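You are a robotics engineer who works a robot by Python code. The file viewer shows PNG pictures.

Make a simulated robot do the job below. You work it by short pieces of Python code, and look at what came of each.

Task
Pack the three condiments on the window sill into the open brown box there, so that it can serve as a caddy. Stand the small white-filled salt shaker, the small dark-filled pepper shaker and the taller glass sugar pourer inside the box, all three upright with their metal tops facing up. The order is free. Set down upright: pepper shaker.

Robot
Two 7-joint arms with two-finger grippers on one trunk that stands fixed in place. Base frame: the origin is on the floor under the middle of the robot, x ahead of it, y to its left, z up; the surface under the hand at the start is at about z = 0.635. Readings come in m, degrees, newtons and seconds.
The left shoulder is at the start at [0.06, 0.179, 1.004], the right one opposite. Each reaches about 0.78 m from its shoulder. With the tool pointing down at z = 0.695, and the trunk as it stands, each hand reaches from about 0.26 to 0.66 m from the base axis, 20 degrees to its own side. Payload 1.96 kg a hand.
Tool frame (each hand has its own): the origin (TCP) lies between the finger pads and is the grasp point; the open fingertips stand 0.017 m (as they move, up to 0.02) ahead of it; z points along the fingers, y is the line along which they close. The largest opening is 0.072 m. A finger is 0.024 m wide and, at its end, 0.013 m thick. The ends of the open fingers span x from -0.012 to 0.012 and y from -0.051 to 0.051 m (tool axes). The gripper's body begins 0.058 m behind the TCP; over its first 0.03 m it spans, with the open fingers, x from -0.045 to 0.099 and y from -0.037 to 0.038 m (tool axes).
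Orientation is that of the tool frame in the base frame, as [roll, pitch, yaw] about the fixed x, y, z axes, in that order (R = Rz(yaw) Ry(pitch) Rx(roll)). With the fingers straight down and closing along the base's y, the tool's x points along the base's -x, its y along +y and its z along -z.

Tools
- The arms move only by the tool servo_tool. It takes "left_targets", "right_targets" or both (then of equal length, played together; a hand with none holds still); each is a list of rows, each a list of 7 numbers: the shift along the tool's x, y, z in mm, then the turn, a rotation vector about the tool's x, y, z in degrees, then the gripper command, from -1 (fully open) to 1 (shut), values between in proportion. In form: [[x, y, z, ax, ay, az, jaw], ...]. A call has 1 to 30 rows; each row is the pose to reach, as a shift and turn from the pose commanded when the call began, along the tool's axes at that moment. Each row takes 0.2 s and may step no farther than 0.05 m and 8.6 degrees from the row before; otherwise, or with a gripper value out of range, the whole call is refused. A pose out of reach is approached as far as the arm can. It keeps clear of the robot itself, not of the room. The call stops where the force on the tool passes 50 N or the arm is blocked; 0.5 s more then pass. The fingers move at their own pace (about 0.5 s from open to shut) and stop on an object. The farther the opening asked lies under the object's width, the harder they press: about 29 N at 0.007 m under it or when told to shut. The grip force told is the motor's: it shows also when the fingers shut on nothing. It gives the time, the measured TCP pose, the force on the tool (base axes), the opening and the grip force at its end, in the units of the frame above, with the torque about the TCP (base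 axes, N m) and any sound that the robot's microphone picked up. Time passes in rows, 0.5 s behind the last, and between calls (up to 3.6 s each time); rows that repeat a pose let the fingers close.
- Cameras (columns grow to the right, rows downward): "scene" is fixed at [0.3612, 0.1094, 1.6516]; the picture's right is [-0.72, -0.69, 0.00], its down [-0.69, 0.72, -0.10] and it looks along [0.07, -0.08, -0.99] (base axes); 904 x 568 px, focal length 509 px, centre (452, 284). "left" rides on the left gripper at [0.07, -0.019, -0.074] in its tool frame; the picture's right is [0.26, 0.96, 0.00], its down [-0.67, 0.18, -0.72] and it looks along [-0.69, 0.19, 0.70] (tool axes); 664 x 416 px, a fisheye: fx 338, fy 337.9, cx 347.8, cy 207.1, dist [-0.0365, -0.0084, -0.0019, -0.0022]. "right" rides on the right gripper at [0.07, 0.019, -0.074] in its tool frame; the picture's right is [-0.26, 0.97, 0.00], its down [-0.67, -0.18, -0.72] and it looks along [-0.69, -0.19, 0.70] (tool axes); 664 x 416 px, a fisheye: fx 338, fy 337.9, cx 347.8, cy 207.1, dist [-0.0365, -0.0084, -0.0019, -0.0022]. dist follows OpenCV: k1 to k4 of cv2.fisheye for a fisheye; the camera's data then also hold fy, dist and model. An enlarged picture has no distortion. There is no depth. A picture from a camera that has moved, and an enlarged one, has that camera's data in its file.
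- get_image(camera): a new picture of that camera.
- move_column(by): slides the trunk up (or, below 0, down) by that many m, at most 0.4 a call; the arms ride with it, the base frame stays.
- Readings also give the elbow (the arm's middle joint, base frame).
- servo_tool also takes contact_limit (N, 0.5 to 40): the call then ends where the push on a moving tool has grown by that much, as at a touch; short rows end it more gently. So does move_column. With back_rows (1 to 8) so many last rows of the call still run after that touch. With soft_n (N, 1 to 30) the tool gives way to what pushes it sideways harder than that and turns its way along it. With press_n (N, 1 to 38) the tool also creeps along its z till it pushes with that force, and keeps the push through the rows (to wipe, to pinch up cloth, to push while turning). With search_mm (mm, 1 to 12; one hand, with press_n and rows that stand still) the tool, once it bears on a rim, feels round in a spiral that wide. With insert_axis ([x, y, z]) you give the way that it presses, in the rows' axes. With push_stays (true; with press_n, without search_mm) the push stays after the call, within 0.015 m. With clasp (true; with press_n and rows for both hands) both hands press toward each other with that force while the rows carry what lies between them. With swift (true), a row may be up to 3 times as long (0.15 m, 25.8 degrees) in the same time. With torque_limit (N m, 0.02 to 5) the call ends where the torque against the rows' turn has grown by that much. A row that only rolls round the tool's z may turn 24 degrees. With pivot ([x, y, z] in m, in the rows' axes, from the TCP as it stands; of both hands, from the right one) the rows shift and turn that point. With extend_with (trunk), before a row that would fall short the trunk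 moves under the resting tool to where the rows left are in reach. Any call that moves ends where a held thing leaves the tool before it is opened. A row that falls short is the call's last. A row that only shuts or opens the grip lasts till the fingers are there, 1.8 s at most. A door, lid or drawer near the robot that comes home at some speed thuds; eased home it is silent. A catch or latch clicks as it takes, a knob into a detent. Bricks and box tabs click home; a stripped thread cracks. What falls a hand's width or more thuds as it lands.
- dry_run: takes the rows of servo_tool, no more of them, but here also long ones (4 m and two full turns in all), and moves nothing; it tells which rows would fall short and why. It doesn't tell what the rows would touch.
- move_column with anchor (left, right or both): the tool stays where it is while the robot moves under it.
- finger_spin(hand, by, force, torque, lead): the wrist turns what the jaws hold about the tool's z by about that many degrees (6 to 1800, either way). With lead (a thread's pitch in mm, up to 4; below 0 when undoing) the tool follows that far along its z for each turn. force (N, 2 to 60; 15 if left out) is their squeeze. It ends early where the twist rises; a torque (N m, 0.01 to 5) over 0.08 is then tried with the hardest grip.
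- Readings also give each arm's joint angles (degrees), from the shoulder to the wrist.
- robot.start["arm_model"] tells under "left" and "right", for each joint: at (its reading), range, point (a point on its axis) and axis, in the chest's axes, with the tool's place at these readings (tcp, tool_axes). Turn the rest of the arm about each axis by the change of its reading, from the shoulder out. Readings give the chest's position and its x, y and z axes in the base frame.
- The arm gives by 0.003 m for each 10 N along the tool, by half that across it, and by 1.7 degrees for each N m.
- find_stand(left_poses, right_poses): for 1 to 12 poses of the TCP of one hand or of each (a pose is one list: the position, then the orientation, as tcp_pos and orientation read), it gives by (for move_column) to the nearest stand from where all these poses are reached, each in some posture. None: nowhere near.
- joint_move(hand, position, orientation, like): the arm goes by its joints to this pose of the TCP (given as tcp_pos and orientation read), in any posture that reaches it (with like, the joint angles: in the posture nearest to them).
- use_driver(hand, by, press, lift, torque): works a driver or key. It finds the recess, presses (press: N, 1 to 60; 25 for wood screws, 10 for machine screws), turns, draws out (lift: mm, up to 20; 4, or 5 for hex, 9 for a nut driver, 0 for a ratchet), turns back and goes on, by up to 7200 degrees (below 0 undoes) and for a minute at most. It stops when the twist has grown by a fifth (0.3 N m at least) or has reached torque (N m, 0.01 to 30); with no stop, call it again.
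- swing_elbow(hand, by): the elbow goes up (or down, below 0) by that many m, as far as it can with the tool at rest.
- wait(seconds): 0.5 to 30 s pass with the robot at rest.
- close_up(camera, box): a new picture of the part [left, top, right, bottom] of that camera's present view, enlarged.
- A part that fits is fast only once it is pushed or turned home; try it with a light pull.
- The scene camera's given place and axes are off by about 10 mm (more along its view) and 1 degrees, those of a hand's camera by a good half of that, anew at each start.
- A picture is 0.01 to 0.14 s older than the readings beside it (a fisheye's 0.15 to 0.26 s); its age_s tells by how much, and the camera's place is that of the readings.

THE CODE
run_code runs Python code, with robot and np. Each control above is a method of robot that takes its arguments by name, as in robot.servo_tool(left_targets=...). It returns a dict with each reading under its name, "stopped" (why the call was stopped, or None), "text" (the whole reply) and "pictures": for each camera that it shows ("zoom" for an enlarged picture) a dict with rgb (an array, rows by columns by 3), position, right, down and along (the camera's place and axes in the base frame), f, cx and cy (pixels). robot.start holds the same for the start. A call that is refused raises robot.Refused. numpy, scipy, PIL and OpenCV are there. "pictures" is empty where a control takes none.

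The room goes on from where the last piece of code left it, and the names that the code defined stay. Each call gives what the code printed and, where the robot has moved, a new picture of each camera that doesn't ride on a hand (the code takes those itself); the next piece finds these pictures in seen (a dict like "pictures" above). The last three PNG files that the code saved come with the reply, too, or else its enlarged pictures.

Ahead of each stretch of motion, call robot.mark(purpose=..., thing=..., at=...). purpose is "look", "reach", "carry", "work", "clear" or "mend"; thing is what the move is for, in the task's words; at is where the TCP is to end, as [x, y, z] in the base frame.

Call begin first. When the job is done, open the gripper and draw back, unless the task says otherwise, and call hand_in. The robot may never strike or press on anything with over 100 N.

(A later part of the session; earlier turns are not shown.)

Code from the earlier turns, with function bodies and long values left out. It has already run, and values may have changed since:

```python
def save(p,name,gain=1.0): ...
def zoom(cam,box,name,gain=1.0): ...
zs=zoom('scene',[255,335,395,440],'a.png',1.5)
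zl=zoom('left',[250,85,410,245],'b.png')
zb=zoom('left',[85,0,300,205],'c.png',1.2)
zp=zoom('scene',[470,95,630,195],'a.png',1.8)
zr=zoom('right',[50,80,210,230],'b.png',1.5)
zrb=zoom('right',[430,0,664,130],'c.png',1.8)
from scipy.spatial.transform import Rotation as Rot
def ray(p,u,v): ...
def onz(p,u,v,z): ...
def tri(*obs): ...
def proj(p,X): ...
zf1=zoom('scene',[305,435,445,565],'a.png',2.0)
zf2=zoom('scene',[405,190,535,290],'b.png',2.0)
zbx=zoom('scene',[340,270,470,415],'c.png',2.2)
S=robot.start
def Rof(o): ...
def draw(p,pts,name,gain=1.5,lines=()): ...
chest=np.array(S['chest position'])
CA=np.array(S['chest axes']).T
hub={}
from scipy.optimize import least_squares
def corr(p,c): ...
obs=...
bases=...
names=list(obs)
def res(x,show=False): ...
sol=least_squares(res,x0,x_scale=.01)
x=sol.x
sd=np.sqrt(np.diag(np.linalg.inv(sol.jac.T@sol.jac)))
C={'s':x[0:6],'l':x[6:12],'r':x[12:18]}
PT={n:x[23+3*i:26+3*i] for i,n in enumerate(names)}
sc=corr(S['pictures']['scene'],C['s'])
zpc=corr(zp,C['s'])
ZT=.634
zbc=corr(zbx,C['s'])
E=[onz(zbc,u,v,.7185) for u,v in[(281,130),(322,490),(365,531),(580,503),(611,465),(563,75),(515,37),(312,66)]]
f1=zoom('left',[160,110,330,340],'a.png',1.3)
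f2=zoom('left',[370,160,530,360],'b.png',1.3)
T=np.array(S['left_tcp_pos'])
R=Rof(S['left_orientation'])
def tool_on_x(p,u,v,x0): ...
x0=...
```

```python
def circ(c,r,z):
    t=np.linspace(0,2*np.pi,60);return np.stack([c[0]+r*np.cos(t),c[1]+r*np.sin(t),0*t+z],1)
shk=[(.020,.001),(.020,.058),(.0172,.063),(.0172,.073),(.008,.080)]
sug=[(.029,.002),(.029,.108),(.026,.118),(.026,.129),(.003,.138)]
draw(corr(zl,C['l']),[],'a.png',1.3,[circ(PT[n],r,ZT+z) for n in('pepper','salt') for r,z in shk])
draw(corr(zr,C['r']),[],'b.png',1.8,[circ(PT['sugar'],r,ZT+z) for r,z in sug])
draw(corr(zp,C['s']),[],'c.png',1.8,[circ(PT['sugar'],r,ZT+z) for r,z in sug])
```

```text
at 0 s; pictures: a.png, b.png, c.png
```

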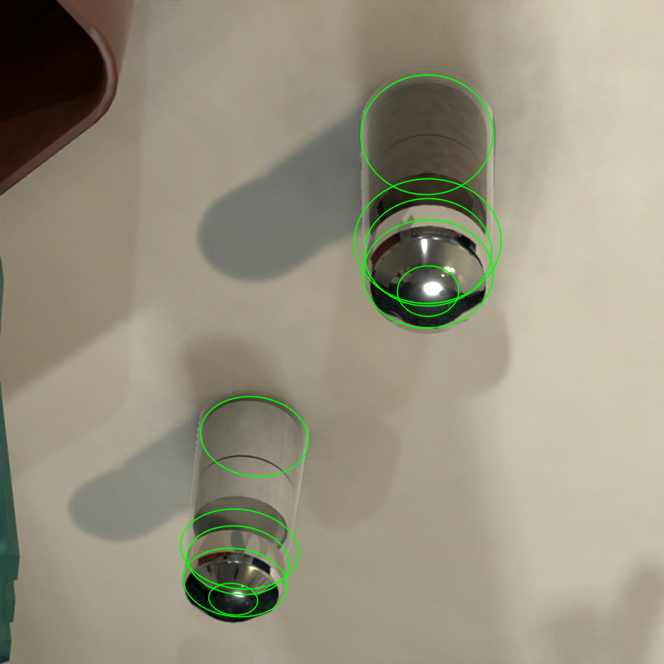

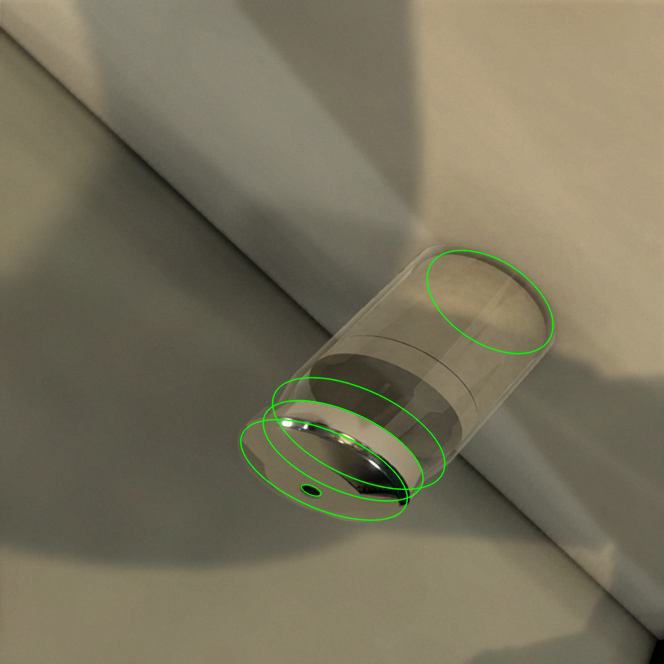

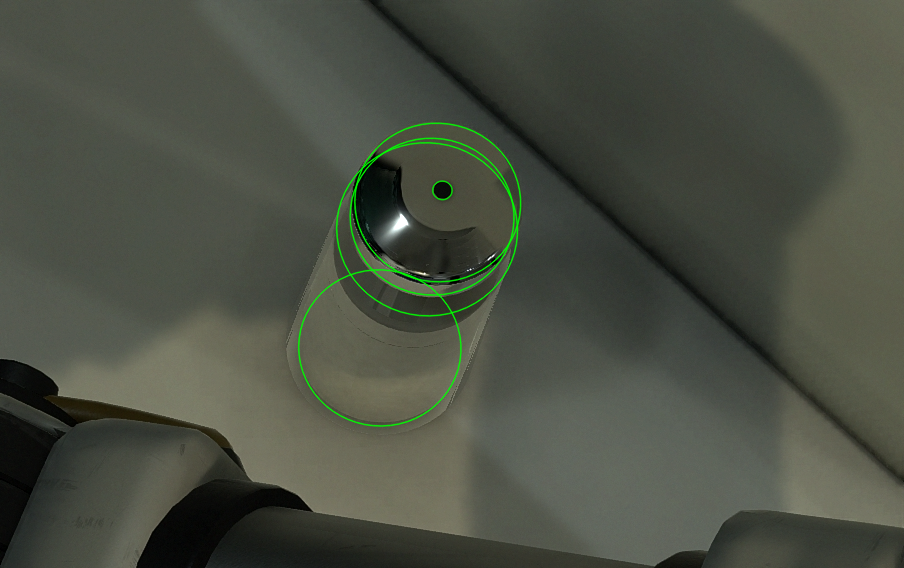

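```python
from scipy.spatial.transform import Slerp
U=np.array([.780,-.6255,0]);V=np.array([.6255,.780,0]);BC=np.array([.4417,.195,0]);YAW=141.3
cmd={h:[np.array(S[h+'_tcp_pos']),Rof(S[h+'_orientation']),-1.0] for h in('left','right')}
last=S
def Rdown(yaw):return Rof([180,0,yaw])
def smooth_path(P,rad):
    P=[np.array(p,float) for p in P];out=[P[0]]
    for i in range(1,len(P)-1):
        a,b,c=P[i-1],P[i],P[i+1];la,lc=np.linalg.norm(a-b),np.linalg.norm(c-b)
        ra=min(rad,la*(.9 if i==1 else .5));rc=min(rad,lc*(.9 if i==len(P)-2 else .5))
        s=b+(a-b)/la*ra;e=b+(c-b)/lc*rc
        for t in np.linspace(0,1,20):out.append((1-t)**2*s+2*t*(1-t)*b+t*t*e)
    out.append(P[-1]);return np.array(out)
def plan(h,way,R1=None,jaw=None,n=None,speed=.15,rad=.04,rspan=(0,1),jspan=(0,1)):
    p0,R0,j0=cmd[h];R1=R0 if R1 is None else R1;jaw=j0 if jaw is None else jaw
    Q=smooth_path([p0]+list(way),rad);s=np.r_[0,np.cumsum(np.linalg.norm(np.diff(Q,axis=0),axis=1))]
    ang=np.degrees(Rot.from_matrix(R0.T@R1).magnitude())
    if n is None:n=int(max(3,np.ceil(s[-1]*1.5/speed/.2),np.ceil(ang*1.5/8/(rspan[1]-rspan[0]))))
    sl=Slerp([0,1],Rot.from_matrix([R0,R1]));out=[]
    for k in range(1,n+1):
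        t=k/n;e=3*t*t-2*t**3
        p=np.array([np.interp(e*s[-1],s,Q[:,i]) for i in range(3)])
        out.append([p,sl(np.clip((e-rspan[0])/(rspan[1]-rspan[0]),0,1)).as_matrix(),j0+(jaw-j0)*np.clip((e-jspan[0])/(jspan[1]-jspan[0]),0,1)])
    return out
def rows(h,poses):
    p0,R0,_=cmd[h]
    return [[float(v) for v in np.r_[R0.T@(p-p0)*1000,Rot.from_matrix(R0.T@R).as_rotvec(degrees=True),j]] for p,R,j in poses]
def show(r,hs=('left','right')):
    print('t',r['time'],'stopped',r['stopped'])
    for h in hs:print(h,r[h+'_tcp_pos'],r[h+'_orientation'],'F',r[h+'_contact_force'],'T',r[h+'_ft_torque'],'w',r[h+'_width'],r[h+'_grasp_force'],r[h+'_joint angles'],r[h+'_elbow'])
    for k in r:
        if 'sound' in k:print(k,r[k])
def go(left=None,right=None,**kw):
    global last
    a={};ps={h:p for h,p in(('left',left),('right',right)) if p}
    for h,p in ps.items():a[h+'_targets']=rows(h,p)
    r=robot.servo_tool(**a,**kw);last=r
    for h,p in ps.items():
        cmd[h]=list(p[-1]) if not r['stopped'] else [np.array(r[h+'_tcp_pos']),Rof(r[h+'_orientation']),p[-1][2]]
    show(r,list(ps));return r
def dry(h,p):print(robot.dry_run(**{h+'_targets':rows(h,p)})['text'])
pp=PT['pepper']
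P=plan('left',[[pp[0],pp[1],.80],[pp[0],pp[1],.755]],Rdown(YAW),speed=.2,rad=.05)
dry('left',P)
robot.mark(purpose='reach',thing='pepper shaker',at=[float(pp[0]),float(pp[1]),.686])
r=go(left=P);print(r['text']);print(r['pictures'].keys())
L1=robot.get_image(camera='left')['pictures']['left'];save(L1,'a.png')
shk=[(.020,.001),(.0178,.056),(.016,.064),(.016,.073),(.007,.080)]
def zoom_at(cam,pic,X,half,name,gain=1):
    u,v=proj(pic,X)[0];H,W=pic['rgb'].shape[:2]
    return zoom(cam,[int(max(0,u-half)),int(max(0,v-half)),int(min(W,u+half)),int(min(H,v+half))],name,gain)
zl1=zoom_at('left',L1,[pp[0],pp[1],.685],95,'b.png')
draw(corr(zl1,C['l']),[],'c.png',1.2,[circ(pp,r_,ZT+z) for r_,z in shk])
```

```text
every row is in reach
t 2.9 stopped None
left [0.4407, 0.3902, 0.7575] [179.9, 0.2, 141.3] F [-0.5, 0.5, -0.4] T [-0.02, 0.03, -0.01] w 0.0718 0.2 [32.4, 44.4, 4.0, 97.9, -4.5, 37.7, -64.7] [0.2418, 0.2864, 1.1729]
time: 2.9
left_tcp_pos: [0.4407, 0.3902, 0.7575]
left_orientation: [179.9, 0.2, 141.3]
left_contact_force: [-0.5, 0.5, -0.4]
left_ft_torque: [-0.02, 0.03, -0.01]
left_width: 0.0718
left_grasp_force: 0.2
left_joint angles: [32.4, 44.4, 4.0, 97.9, -4.5, 37.7, -64.7]
left_elbow: [0.2418, 0.2864, 1.1729]
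right_tcp_pos: [0.4869, -0.0018, 0.863]
right_orientation: [-179.9, -0.1, 179.9]
right_contact_force: [-0.2, 0.0, -0.2]
right_ft_torque: [-0.03, 0.01, 0.02]
right_width: 0.072
right_grasp_force: 0.2
right_joint angles: [-24.4, 35.3, -2.6, 89.7, 1.8, 55.0, 21.2]
right_elbow: [0.2301, -0.1023, 1.2024]
left joints allow a turn about the tool's z of: [140.0, -270.0]
trunk travel left (down, up): [-0.549, 0.441]
chest position: [0.0021, 0.0007, 1.0033]
chest axes: [[1.0, 0.0, -0.0021], [0.0, 1.0, -0.0011], [0.0021, 0.0011, 1.0]]
dict_keys([])
b.png (664, 664, 3) {'position': array([0.3731, 0.4195, 0.8306]), 'right': array([0.3988, 0.917 , 0.0015]), 'down': array([ 0.6397, -0.2794,  0.716 ]), 'along': array([ 0.657 , -0.2847, -0.6981]), 'f': 953.9, 'cx': 331.2, 'cy': 712.0, 'age_s': 0.248}
at 3 s; pictures: scene, a.png, b.png, c.png
```

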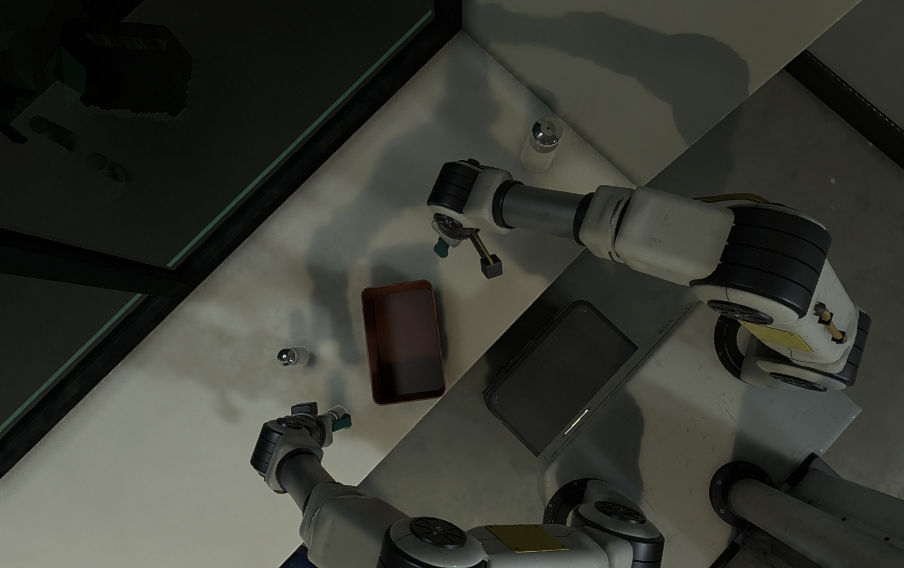

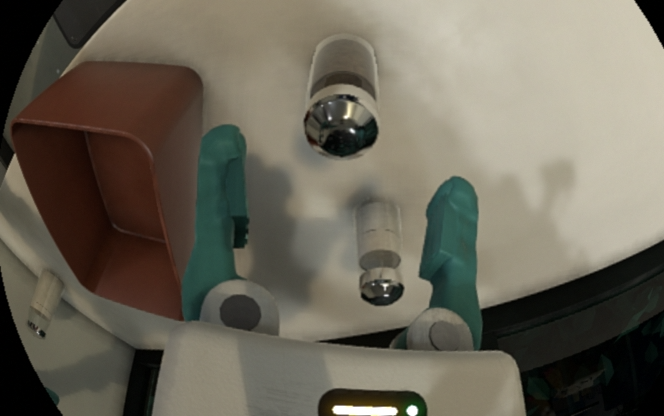

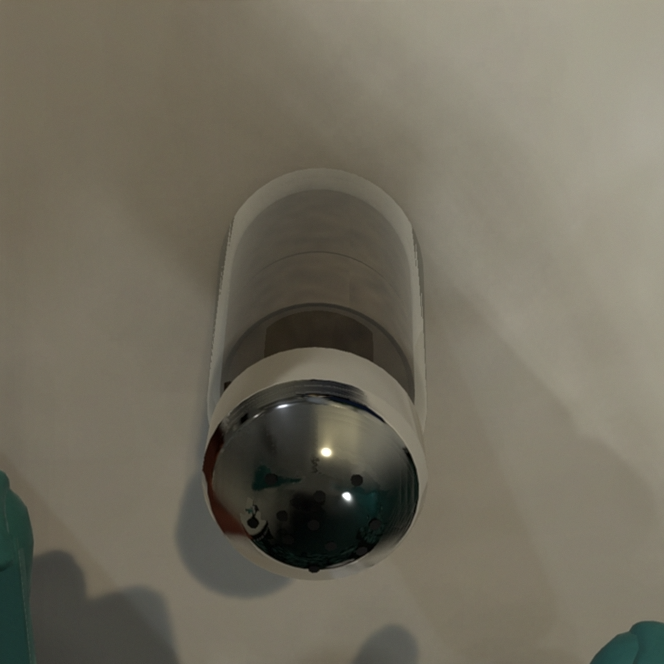

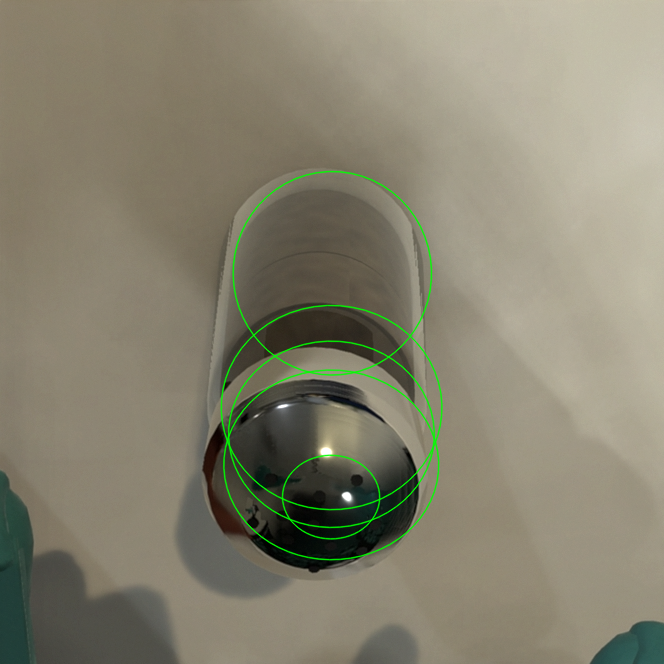

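```python
for cc in(C['l'],np.zeros(6)):
    print('cap',tri((corr(zl,cc),428,280),(corr(zl1,cc),315,478)),'base',tri((corr(zl,cc),428,136),(corr(zl1,cc),322,271)))
    print('cap3',tri((corr(zl,cc),428,280),(corr(zl1,cc),315,478),(corr(zs,C['s']),465,472)),onz(corr(zl1,cc),322,271,.635),onz(corr(zl1,cc),315,478,.709))
zs1=zoom_at('left',L1,[PT['salt'][0],PT['salt'][1],.68],70,'a.png')
draw(corr(zs1,C['l']),[],'a.png',1.2,[circ(PT['salt'],r_,ZT+z) for r_,z in shk])
def boxline(z,a=.107,b=.066,c=None,r=.016):
    c=BC if c is None else c;o=[]
    for k,(su,sv) in enumerate([(1,1),(-1,1),(-1,-1),(1,-1)]):
        for t in np.linspace(0,np.pi/2,8)+k*np.pi/2:o.append(c+U*(su*(a-r)+r*np.cos(t))+V*(sv*(b-r)+r*np.sin(t))+[0,0,z])
    o.append(o[0]);o=np.array(o)
    return np.concatenate([np.linspace(o[i],o[i+1],10) for i in range(len(o)-1)])
draw(corr(L1,C['l']),[],'b.png',1.3,[boxline(.7185),boxline(ZT)])
draw(corr(zb,C['l']),[],'c.png',1.5,[boxline(.7185),boxline(ZT)])
```

```text
cap (array([0.4369, 0.3899, 0.7139]), [0.0002, 0.0002]) base (array([0.4364, 0.3903, 0.6412]), [0.0005, 0.0005])
cap3 (array([0.4387, 0.3901, 0.7118]), [0.0002, 0.0011, 0.001]) [0.4381 0.3896 0.635 ] [0.4395 0.3886 0.709 ]
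cap (array([0.4365, 0.3898, 0.7189]), [0.0003, 0.0003]) base (array([0.4366, 0.3903, 0.6479]), [0.0, 0.0])
cap3 (array([0.4386, 0.3896, 0.7159]), [0.0007, 0.0009, 0.0006]) [0.441  0.3883 0.635 ] [0.4418 0.3873 0.709 ]
a.png (664, 664, 3) {'position': array([0.3731, 0.4195, 0.8306]), 'right': array([0.3988, 0.917 , 0.0015]), 'down': array([ 0.6397, -0.2794,  0.716 ]), 'along': array([ 0.657 , -0.2847, -0.6981]), 'f': 1477.3, 'cx': 151.3, 'cy': 95.6, 'age_s': 0.248}
at 3 s; pictures: a.png, b.png, c.png
```

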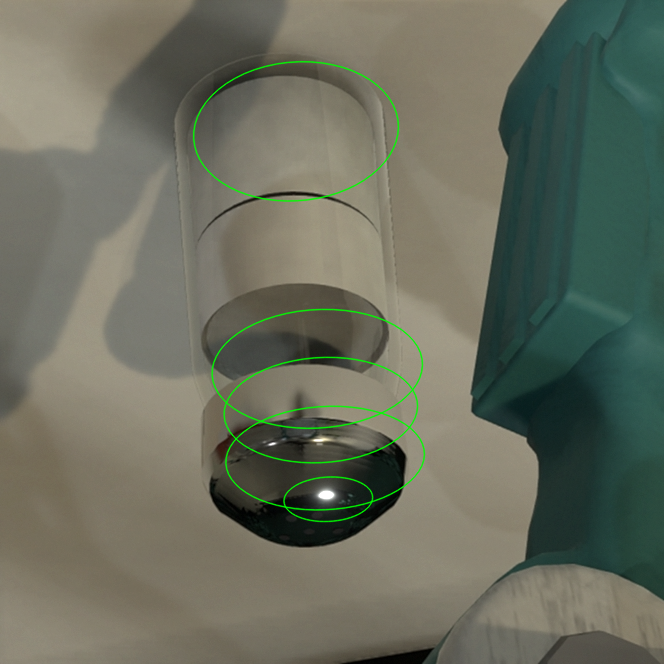

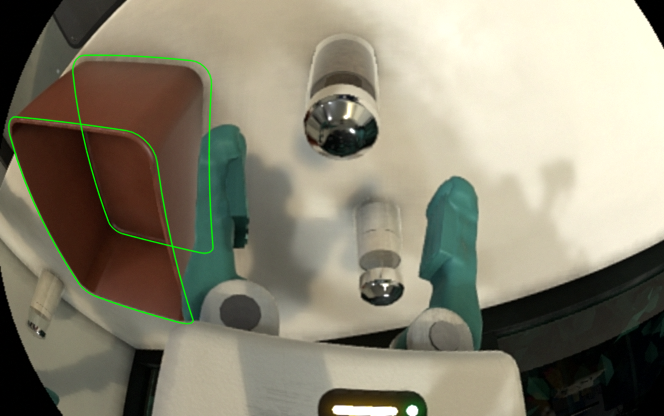

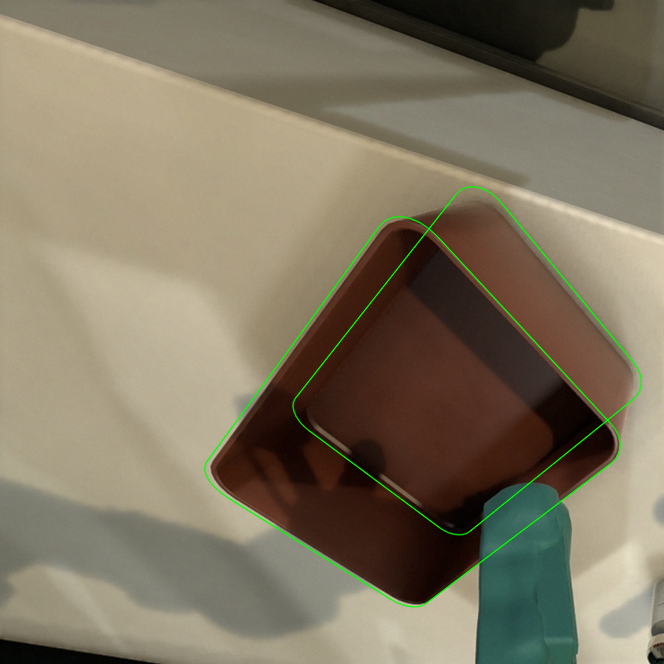

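```python
pp=np.array([.4387,.3895,.687])
robot.mark(purpose='reach',thing='pepper shaker',at=pp.tolist())
P=plan('left',[pp],speed=.1)
def hold(P,j,n):return P+[[P[-1][0],P[-1][1],j] for _ in range(n)]
r=go(left=hold(hold(P,-1.,1),1.,3))
L2=robot.get_image(camera='left')['pictures']['left'];save(L2,'a.png')
zl2=zoom('left',[230,90,450,350],'b.png',1.2)
```

```text
t 5.9 stopped None
left [0.4393, 0.3898, 0.6869] [-180.0, 0.1, 141.4] F [-0.5, -0.2, 1.3] T [0.01, 0.02, 0.02] w 0.0382 28.8 [31.9, 55.4, 3.4, 93.9, -5.3, 30.7, -64.2] [0.2647, 0.3049, 1.1272]
b.png (664, 664, 3) {'position': array([0.3711, 0.4188, 0.7613]), 'right': array([ 0.3994,  0.9168, -0.0023]), 'down': array([ 0.6405, -0.2772,  0.7162]), 'along': array([ 0.656 , -0.2875, -0.6979]), 'f': 772.5, 'cx': 353.8, 'cy': 294.6, 'age_s': 0.247}
at 6 s; pictures: scene, a.png, b.png
```

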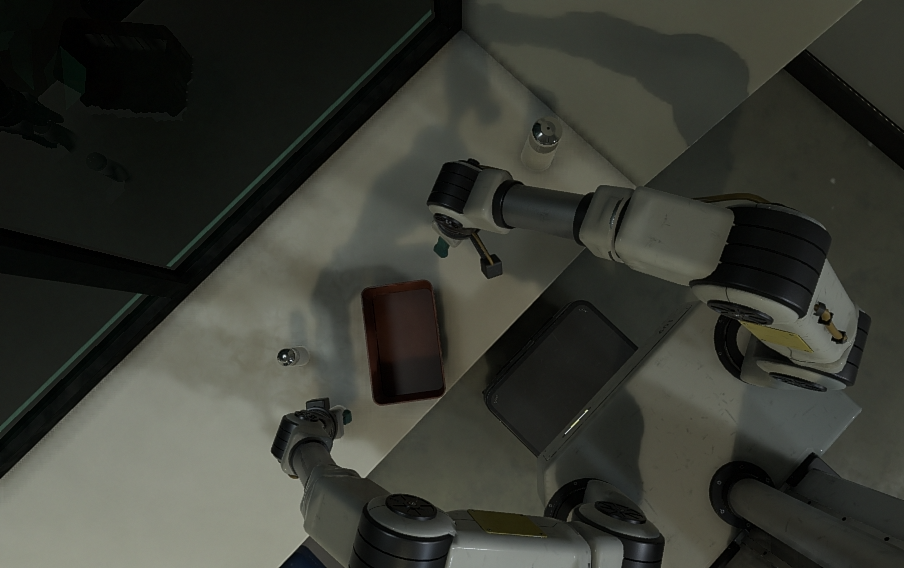

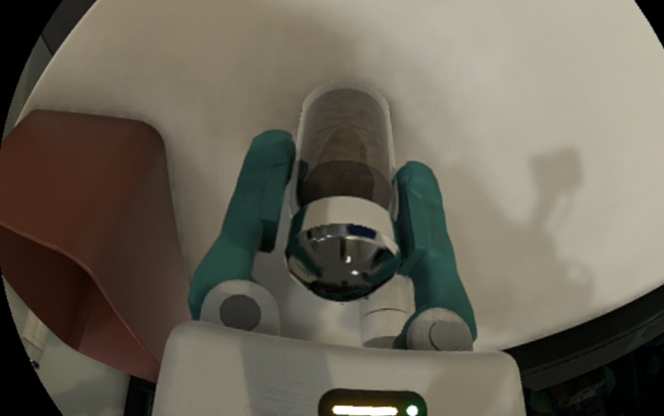

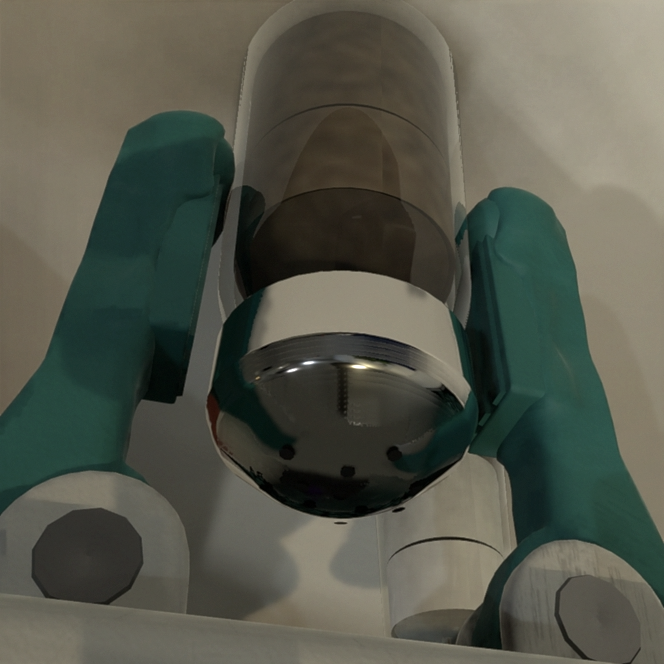

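```python
tp=BC-.062*U
robot.mark(purpose='carry',thing='pepper shaker',at=[float(tp[0]),float(tp[1]),.691])
P=plan('left',[[pp[0],pp[1],.81],[tp[0],tp[1],.81],[tp[0],tp[1],.705]],speed=.2,rad=.05)
r=go(left=P)
L3=robot.get_image(camera='left')['pictures']['left'];save(L3,'a.png',1.3)
zl3=zoom('left',[230,90,450,350],'b.png',1.2)
draw(corr(L3,C['l']),[],'c.png',1.6,[boxline(.7185),boxline(ZT+.004,.097,.057)])
```

```text
t 9.1 stopped None
left [0.3926, 0.2326, 0.7073] [-180.0, 0.0, 141.4] F [0.3, 0.0, -0.7] T [-0.01, -0.01, -0.03] w 0.0382 28.7 [13.1, 41.6, 4.0, 120.3, -8.3, 18.2, -41.0] [0.2622, 0.2208, 1.1846]
b.png (664, 664, 3) {'position': array([0.3253, 0.2623, 0.7804]), 'right': array([0.3997, 0.9166, 0.0002]), 'down': array([ 0.6401, -0.2793,  0.7157]), 'along': array([ 0.6562, -0.286 , -0.6984]), 'f': 772.5, 'cx': 353.8, 'cy': 294.6, 'age_s': 0.254}
at 9 s; pictures: scene, a.png, b.png, c.png
```

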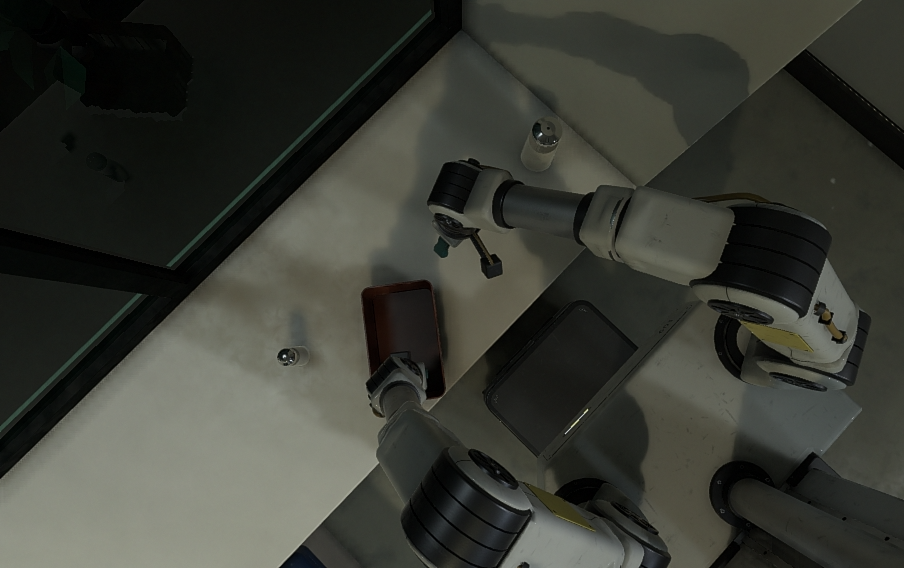

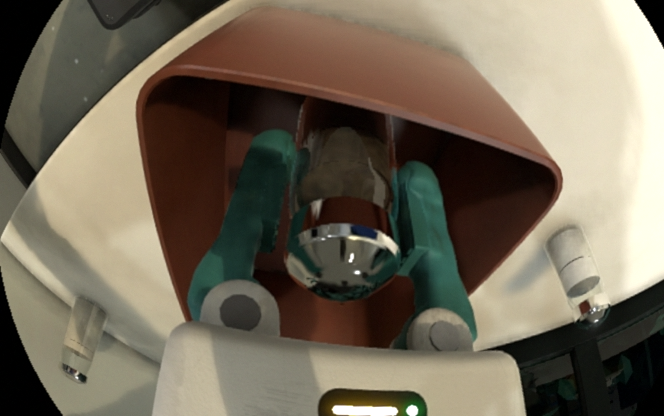

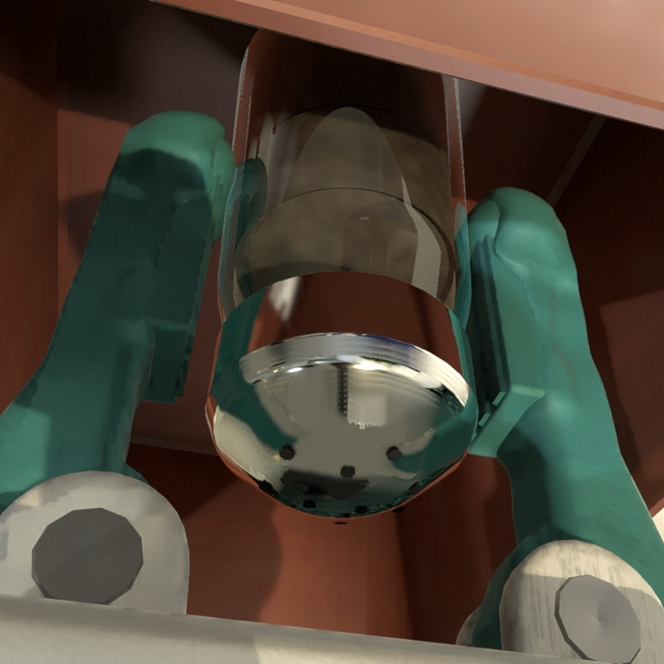

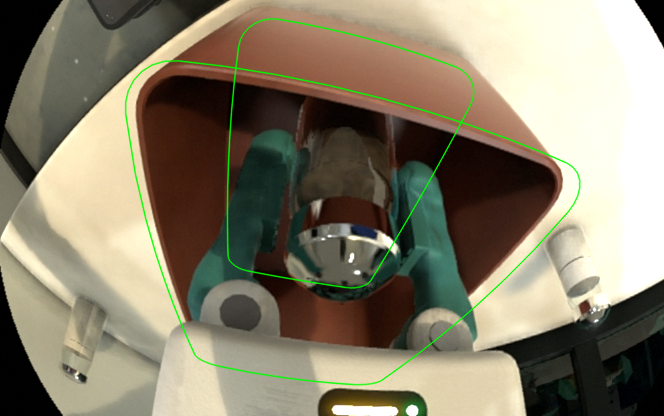

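```python
def line(h,p1,n,jaw=None):
    p0,R0,j0=cmd[h];return [[p0+(np.array(p1)-p0)*k/n,R0,j0 if jaw is None else jaw] for k in range(1,n+1)]
r=go(left=line('left',[tp[0],tp[1],.685],8),contact_limit=3)
L4=robot.get_image(camera='left')['pictures']['left'];save(L4,'a.png',1.3)
zl4=zoom('left',[230,90,450,350],'b.png',1.2)
```

```text
t 11.3 stopped stopped in row 8 (left hand): the force on the tool changed by as much as was asked; the commanded pose now lies on the row's line, as far along as the tool got
left [0.3925, 0.2329, 0.6904] [179.9, 0.1, 141.4] F [0.8, 1.4, 0.6] T [0.03, -0.01, -0.01] w 0.0382 28.4 [12.5, 44.8, 3.4, 119.0, -8.6, 16.2, -40.6] [0.2702, 0.2232, 1.1696]
b.png (664, 664, 3) {'position': array([0.326 , 0.2625, 0.7636]), 'right': array([0.3994, 0.9167, 0.001 ]), 'down': array([ 0.6393, -0.2795,  0.7163]), 'along': array([ 0.657 , -0.2855, -0.6977]), 'f': 772.5, 'cx': 353.8, 'cy': 294.6, 'age_s': 0.245}
at 11 s; pictures: scene, a.png, b.png
```

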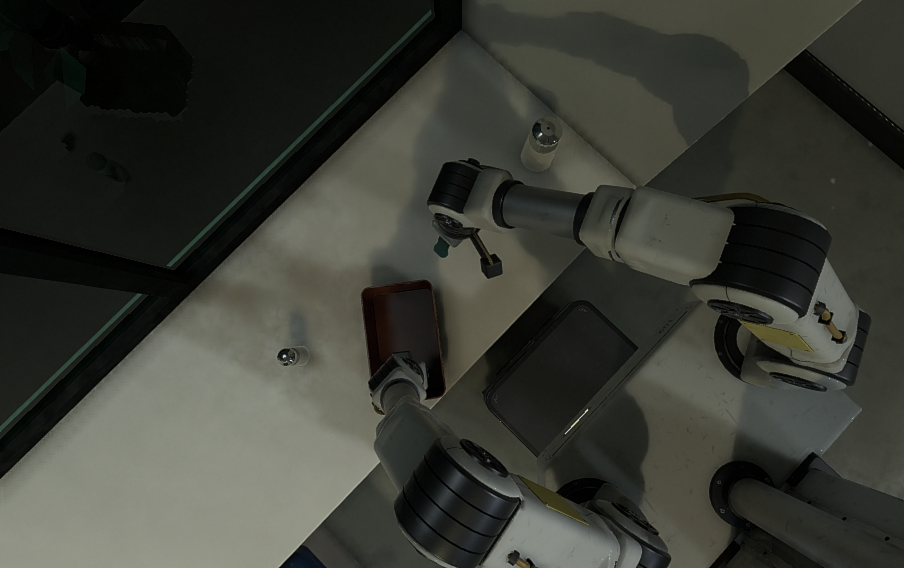

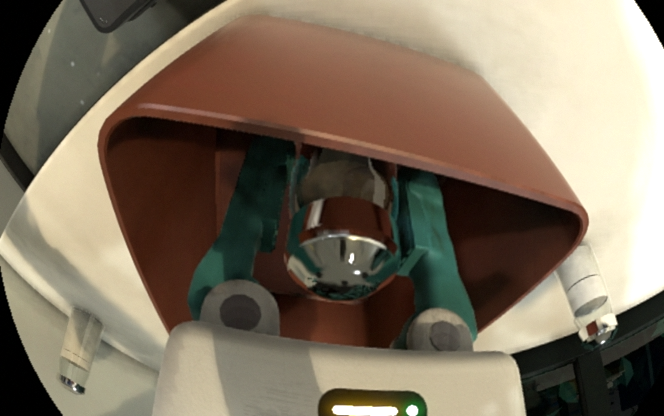

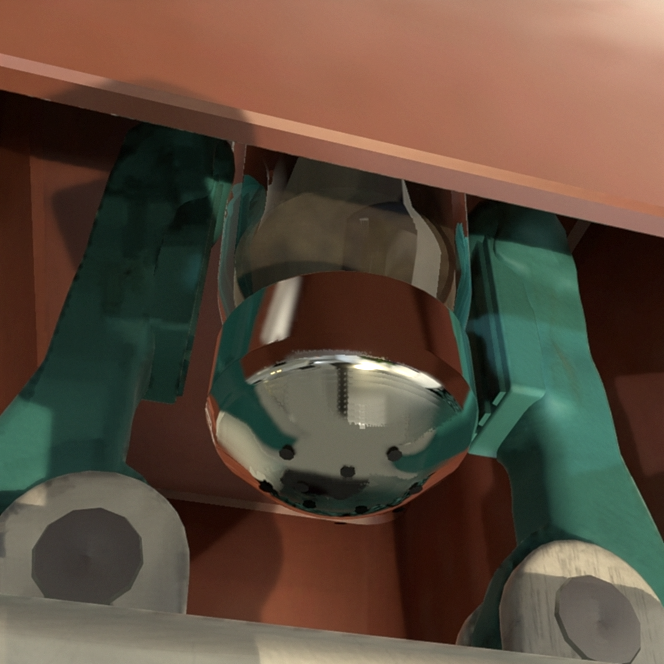

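```python
p0=cmd['left'][0].copy();pepper_at=p0.copy()
robot.mark(purpose='clear',thing='pepper shaker',at=p0.tolist())
r=go(left=[[p0,cmd['left'][1],j] for j in(-.3,-.65)])
sp=np.array([.573,.361,.687])
assert r['left_width']>.052
robot.mark(purpose='reach',thing='salt shaker',at=sp.tolist())
P=plan('left',[[p0[0],p0[1],.79],[sp[0],sp[1],.79],[sp[0],sp[1],.752]],Rdown(YAW),jaw=-1,speed=.22,rad=.04,jspan=(.4,.8))
r=go(left=P)
L5=robot.get_image(camera='left')['pictures']['left'];save(L5,'a.png',1.2)
zl5=zoom_at('left',L5,[sp[0],sp[1],.685],95,'b.png')
shk=[(.020,.001),(.018,.057),(.0165,.065),(.0165,.075)]
draw(corr(zl5,C['l']),[],'b.png',1.2,[circ(sp,r_,.635+z) for r_,z in shk])
zc=zoom('scene',[340,270,470,415],'c.png',2.2)
```

```text
t 13.1 stopped None
left [0.3929, 0.2328, 0.6902] [-180.0, 0.0, 141.4] F [-0.7, -0.1, 0.3] T [0.02, 0.03, 0.01] w 0.0596 0.0 [12.7, 44.9, 3.6, 118.8, -8.5, 16.5, -40.8] [0.2697, 0.2249, 1.1715]
t 15.6 stopped None
left [0.5535, 0.3448, 0.7894] [179.9, 0.4, 141.2] F [-0.3, 0.4, -0.3] T [0.02, 0.0, -0.03] w 0.0695 0.1 [17.1, 55.3, -2.8, 69.3, 3.2, 55.0, -59.4] [0.292, 0.2523, 1.1277]
b.png (664, 664, 3) {'position': array([0.4873, 0.3763, 0.8645]), 'right': array([ 0.4019,  0.9157, -0.0001]), 'down': array([ 0.6358, -0.279 ,  0.7197]), 'along': array([ 0.659 , -0.2893, -0.6943]), 'f': 952.1, 'cx': 200.2, 'cy': 739.2, 'age_s': 0.251}
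c.png (568, 904, 3) {'position': array([0.3612, 0.1094, 1.6516]), 'right': array([-0.7228, -0.6911,  0.    ]), 'down': array([-0.6873,  0.7188, -0.1047]), 'along': array([ 0.0724, -0.0757, -0.9945]), 'f': 1993.8, 'cx': 636.1, 'cy': 54.8, 'age_s': 0.044}
at 16 s; pictures: scene, a.png, b.png, c.png
```

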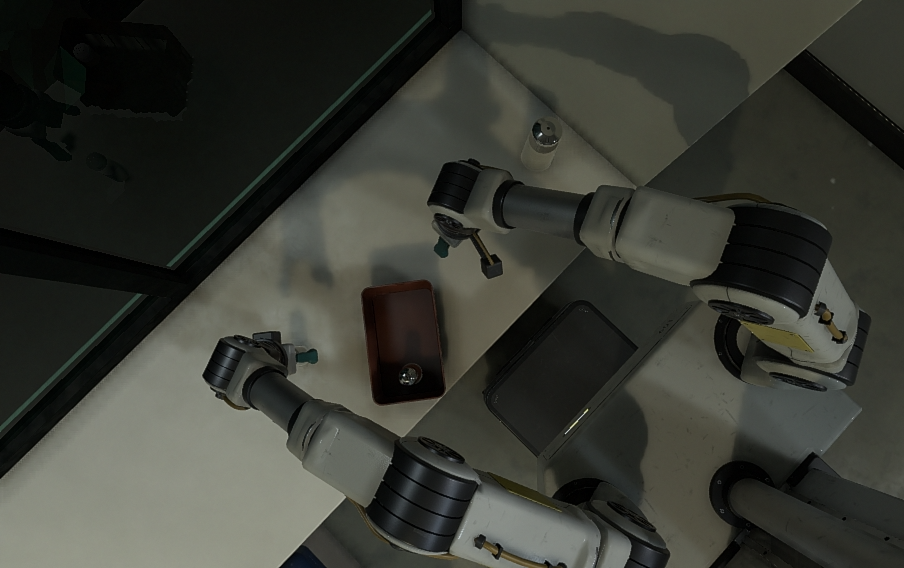

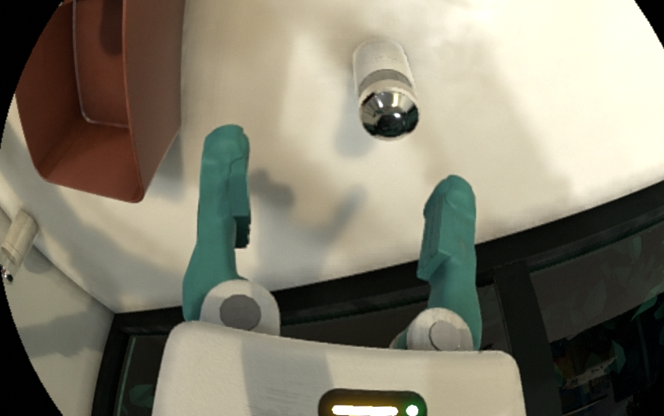

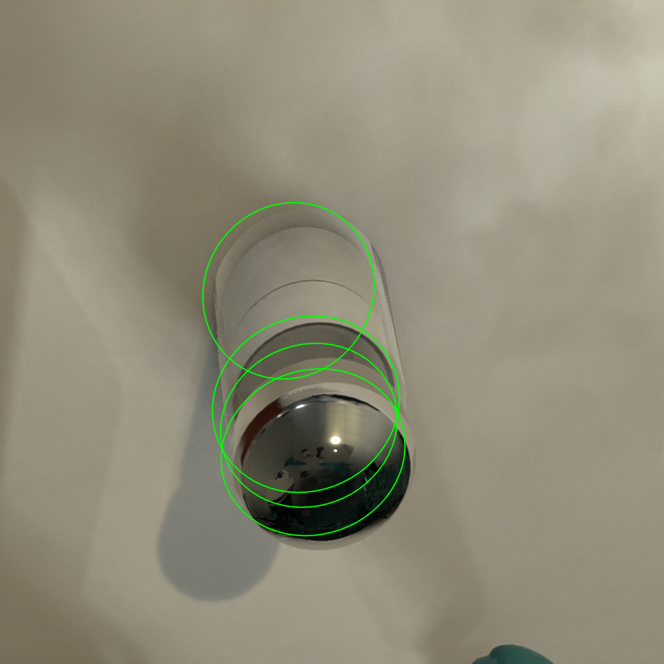

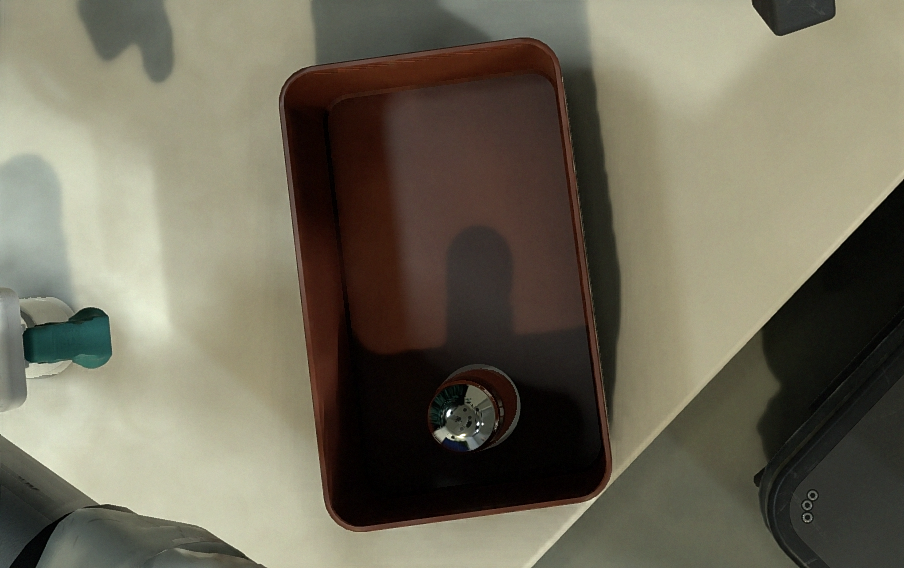

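```python
print(r['text'])
cmd['left']=[np.array(r['left_tcp_pos']),Rof(r['left_orientation']),-1.]
print(onz(corr(zl5,C['l']),301,292,.635),onz(corr(zl5,C['l']),323,466,.711), tri((corr(zl5,C['l']),323,466),(corr(zs1,C['l']),304,469)))
sp=np.array([.5742,.3625,.687])
P=plan('left',[[sp[0],sp[1],.745],sp],Rdown(YAW),speed=.12,rad=.02)
dry('left',P)
```

```text
time: 15.6
left_tcp_pos: [0.5535, 0.3448, 0.7894]
left_orientation: [179.9, 0.4, 141.2]
left_contact_force: [-0.3, 0.4, -0.3]
left_ft_torque: [0.02, 0.0, -0.03]
left_width: 0.0695
left_grasp_force: 0.1
left_joint angles: [17.1, 55.3, -2.8, 69.3, 3.2, 55.0, -59.4]
left_elbow: [0.292, 0.2523, 1.1277]
left hand out of reach, approached as far as the arm can: row 10 (row 10: joint 6 at its end (1 is at the shoulder); short by 0.024 m and 1.0 degrees)
right_tcp_pos: [0.4867, -0.0017, 0.8633]
right_orientation: [-179.9, -0.1, 179.9]
right_contact_force: [0.1, -0.1, 0.4]
right_ft_torque: [-0.03, 0.0, -0.01]
right_width: 0.072
right_grasp_force: 0.0
right_joint angles: [-24.4, 35.2, -2.6, 89.8, 1.7, 55.0, 21.3]
right_elbow: [0.2301, -0.1023, 1.2024]
left joints allow a turn about the tool's z of: [120.0, -230.0]
trunk travel left (down, up): [-0.549, 0.441]
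chest position: [0.0027, 0.0012, 1.0028]
chest axes: [[1.0, 0.0, -0.0022], [0.0, 1.0, -0.001], [0.0022, 0.001, 1.0]]
[0.5738 0.3641 0.635 ] [0.5748 0.3624 0.711 ] (array([0.5757, 0.3607, 0.7085]), [0.0015, 0.0015])
left hand would fall short: row 3, 4 (row 3: joint 6 at its end (1 is at the shoulder); short by 0.019 m and 0.0 degrees; another posture of the arm reaches the last pose; with extend_with the robot looks for a place from which the rows are in reach)
at 16 s; pictures: scene
```

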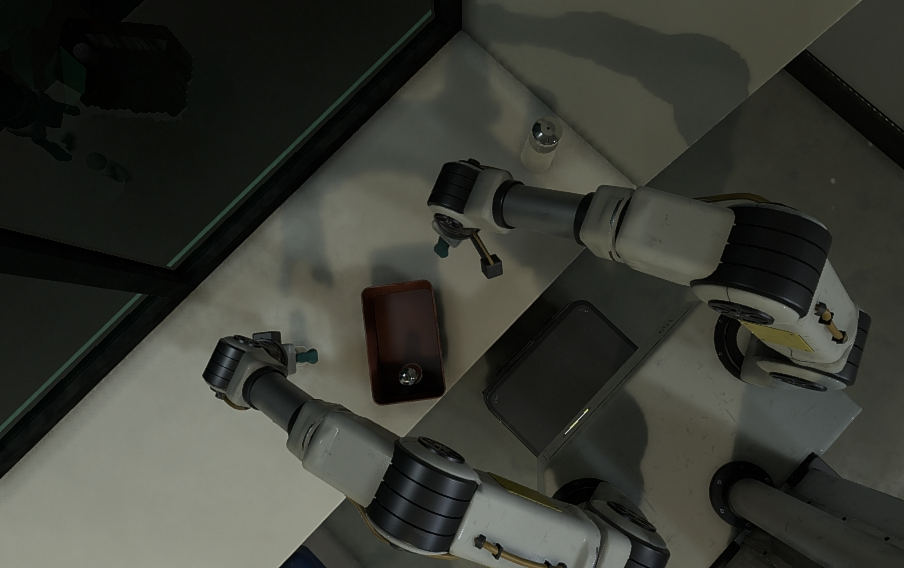

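```python
def fk(h,q,chest_=None):
    m=S['arm_model'][h];R=np.eye(3);t=np.zeros(3)
    for i in range(7):
        Ri=Rot.from_rotvec(np.array(m['axis'][i])*np.radians(q[i]-m['at'][i])).as_matrix();p=np.array(m['point'][i])
        t=t+R@(p-Ri@p);R=R@Ri
    c=chest if chest_ is None else chest_
    return c+CA@(R@np.array(m['tcp'])+t)+[.0015,.001,-.0017],CA@R@np.array(m['tool_axes']).T
def ik(h,p,R,q0,dz=0):
    def f(q):
        a,b=fk(h,q,chest+[0,0,dz]);return np.r_[(a-p)*1000,Rot.from_matrix(b.T@R).as_rotvec(degrees=True)*5,q[2]*.1]
    s=least_squares(f,q0);return s.x.round(1),round(float(np.linalg.norm(s.fun)),2)
q0=np.array(r['left_joint angles']);print(fk('left',q0)[0])
rd=np.array([.94,.335,0])
for d,z in[(0,.687),(0,.72),(0,.73),(0,.74),(.008,.745),(.02,.77),(.035,.80),(.045,.81)]:
    print(d,z,ik('left',np.r_[sp[:2],z]-d*rd,Rdown(YAW),q0))
P=plan('left',[np.r_[sp[:2],.75]-.014*rd,[sp[0],sp[1],.715],sp],Rdown(YAW),speed=.11,rad=.02)
dry('left',P)
for p_,R_,j_ in P:print(p_,ik('left',p_,R_,q0))
```

```text
[0.5546 0.3459 0.7903]
0 0.687 (array([ 19.7,  76.7,  -0. ,  49.3,   0. ,  54.1, -58.4]), 0.0)
0 0.72 (array([ 19.7,  71.2,   0. ,  53.2,   0. ,  55.6, -58.4]), 0.0)
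0 0.73 (array([ 19.7,  69.6,  -0. ,  54.2,   0. ,  56.2, -58.4]), 0.0)
0 0.74 (array([ 19.7,  68.2,  -0. ,  55. ,   0. ,  56.8, -58.4]), 0.0)
0.008 0.745 (array([ 19.7,  65.3,   0. ,  59.5,   0. ,  55.2, -58.4]), 0.0)
0.02 0.77 (array([ 19.7,  59. ,  -0. ,  66.4,   0. ,  54.6, -58.4]), 0.0)
0.035 0.8 (array([ 19.7,  52. ,   0. ,  73.3,   0. ,  54.7, -58.4]), 0.0)
0.045 0.81 (array([ 19.7,  48.8,   0. ,  77.2,   0. ,  54. , -58.4]), 0.0)
every row is in reach
[0.5543 0.3462 0.7851] (array([ 18.8,  56. ,  -0. ,  69. ,   0.3,  54.7, -57.8]), 0.0)
[0.5565 0.35   0.7738] (array([ 19.1,  58.2,   0. ,  67.2,   0.3,  54.3, -58.1]), 0.0)
[0.5599 0.355  0.7577] (array([ 19.5,  61.4,  -0. ,  64.4,   0.2,  54. , -58.4]), 0.0)
[0.5652 0.3591 0.7392] (array([ 19.7,  65.6,  -0. ,  60.2,   0.2,  54.1, -58.6]), 0.0)
[0.5712 0.3614 0.7207] (array([ 19.7,  70.1,   0. ,  55.2,   0.1,  54.6, -58.5]), 0.0)
[0.5739 0.3624 0.7037] (array([ 19.7,  73.6,   0. ,  51.8,   0.1,  54.6, -58.4]), 0.0)
[0.5742 0.3625 0.6916] (array([ 19.7,  75.8,   0. ,  49.9,   0. ,  54.2, -58.4]), 0.0)
[0.5742 0.3625 0.687 ] (array([ 19.7,  76.7,  -0. ,  49.3,   0. ,  54.1, -58.4]), 0.0)
at 16 s; pictures: scene
```

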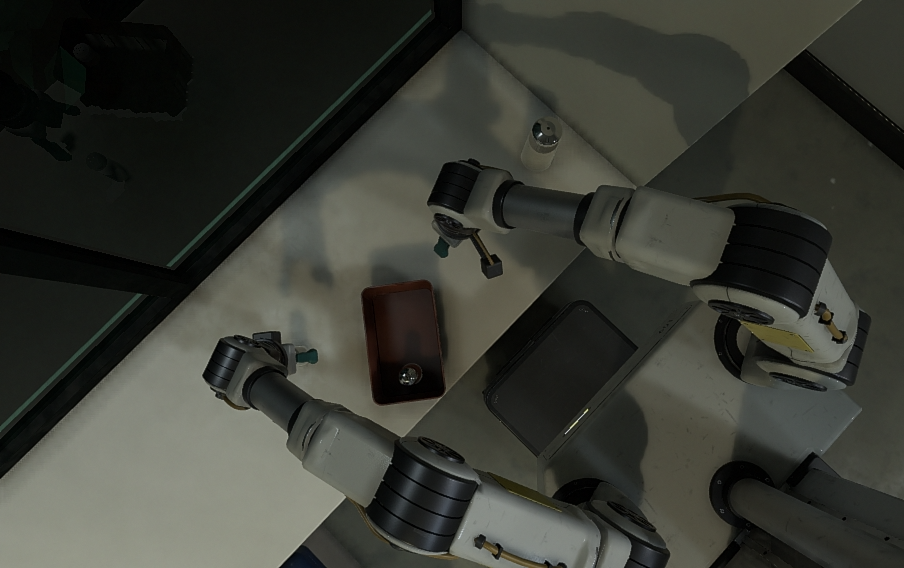

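```python
_go=go
def go(left=None,right=None,**kw):
    r=_go(left=left,right=right,**kw)
    for ln in r['text'].split('\n'):
        if 'out of reach' in ln or 'sound' in ln or 'heard' in ln:
            print('!!',ln)
            for h in('left','right'):
                if ln.startswith(h) and 'out of reach' in ln:cmd[h][0],cmd[h][1]=np.array(r[h+'_tcp_pos']),Rof(r[h+'_orientation'])
    return r
robot.mark(purpose='reach',thing='salt shaker',at=sp.tolist())
r=go(left=hold(hold(P,-1.,1),1.,3))
L6=robot.get_image(camera='left')['pictures']['left'];save(L6,'a.png')
zl6=zoom('left',[230,90,450,350],'b.png',1.2)
```

```text
t 19.0 stopped None
left [0.5744, 0.3653, 0.6858] [179.9, -0.2, 141.2] F [-0.4, -0.3, -0.4] T [0.02, -0.02, -0.03] w 0.0382 27.9 [18.7, 76.9, -2.5, 48.9, 2.7, 54.1, -59.7] [0.3165, 0.2668, 1.0303]
b.png (664, 664, 3) {'position': array([0.5077, 0.3945, 0.7612]), 'right': array([0.4009, 0.9161, 0.0022]), 'down': array([ 0.6417, -0.2826,  0.713 ]), 'along': array([ 0.6538, -0.2844, -0.7012]), 'f': 772.5, 'cx': 353.8, 'cy': 294.6, 'age_s': 0.241}
at 19 s; pictures: scene, a.png, b.png
```

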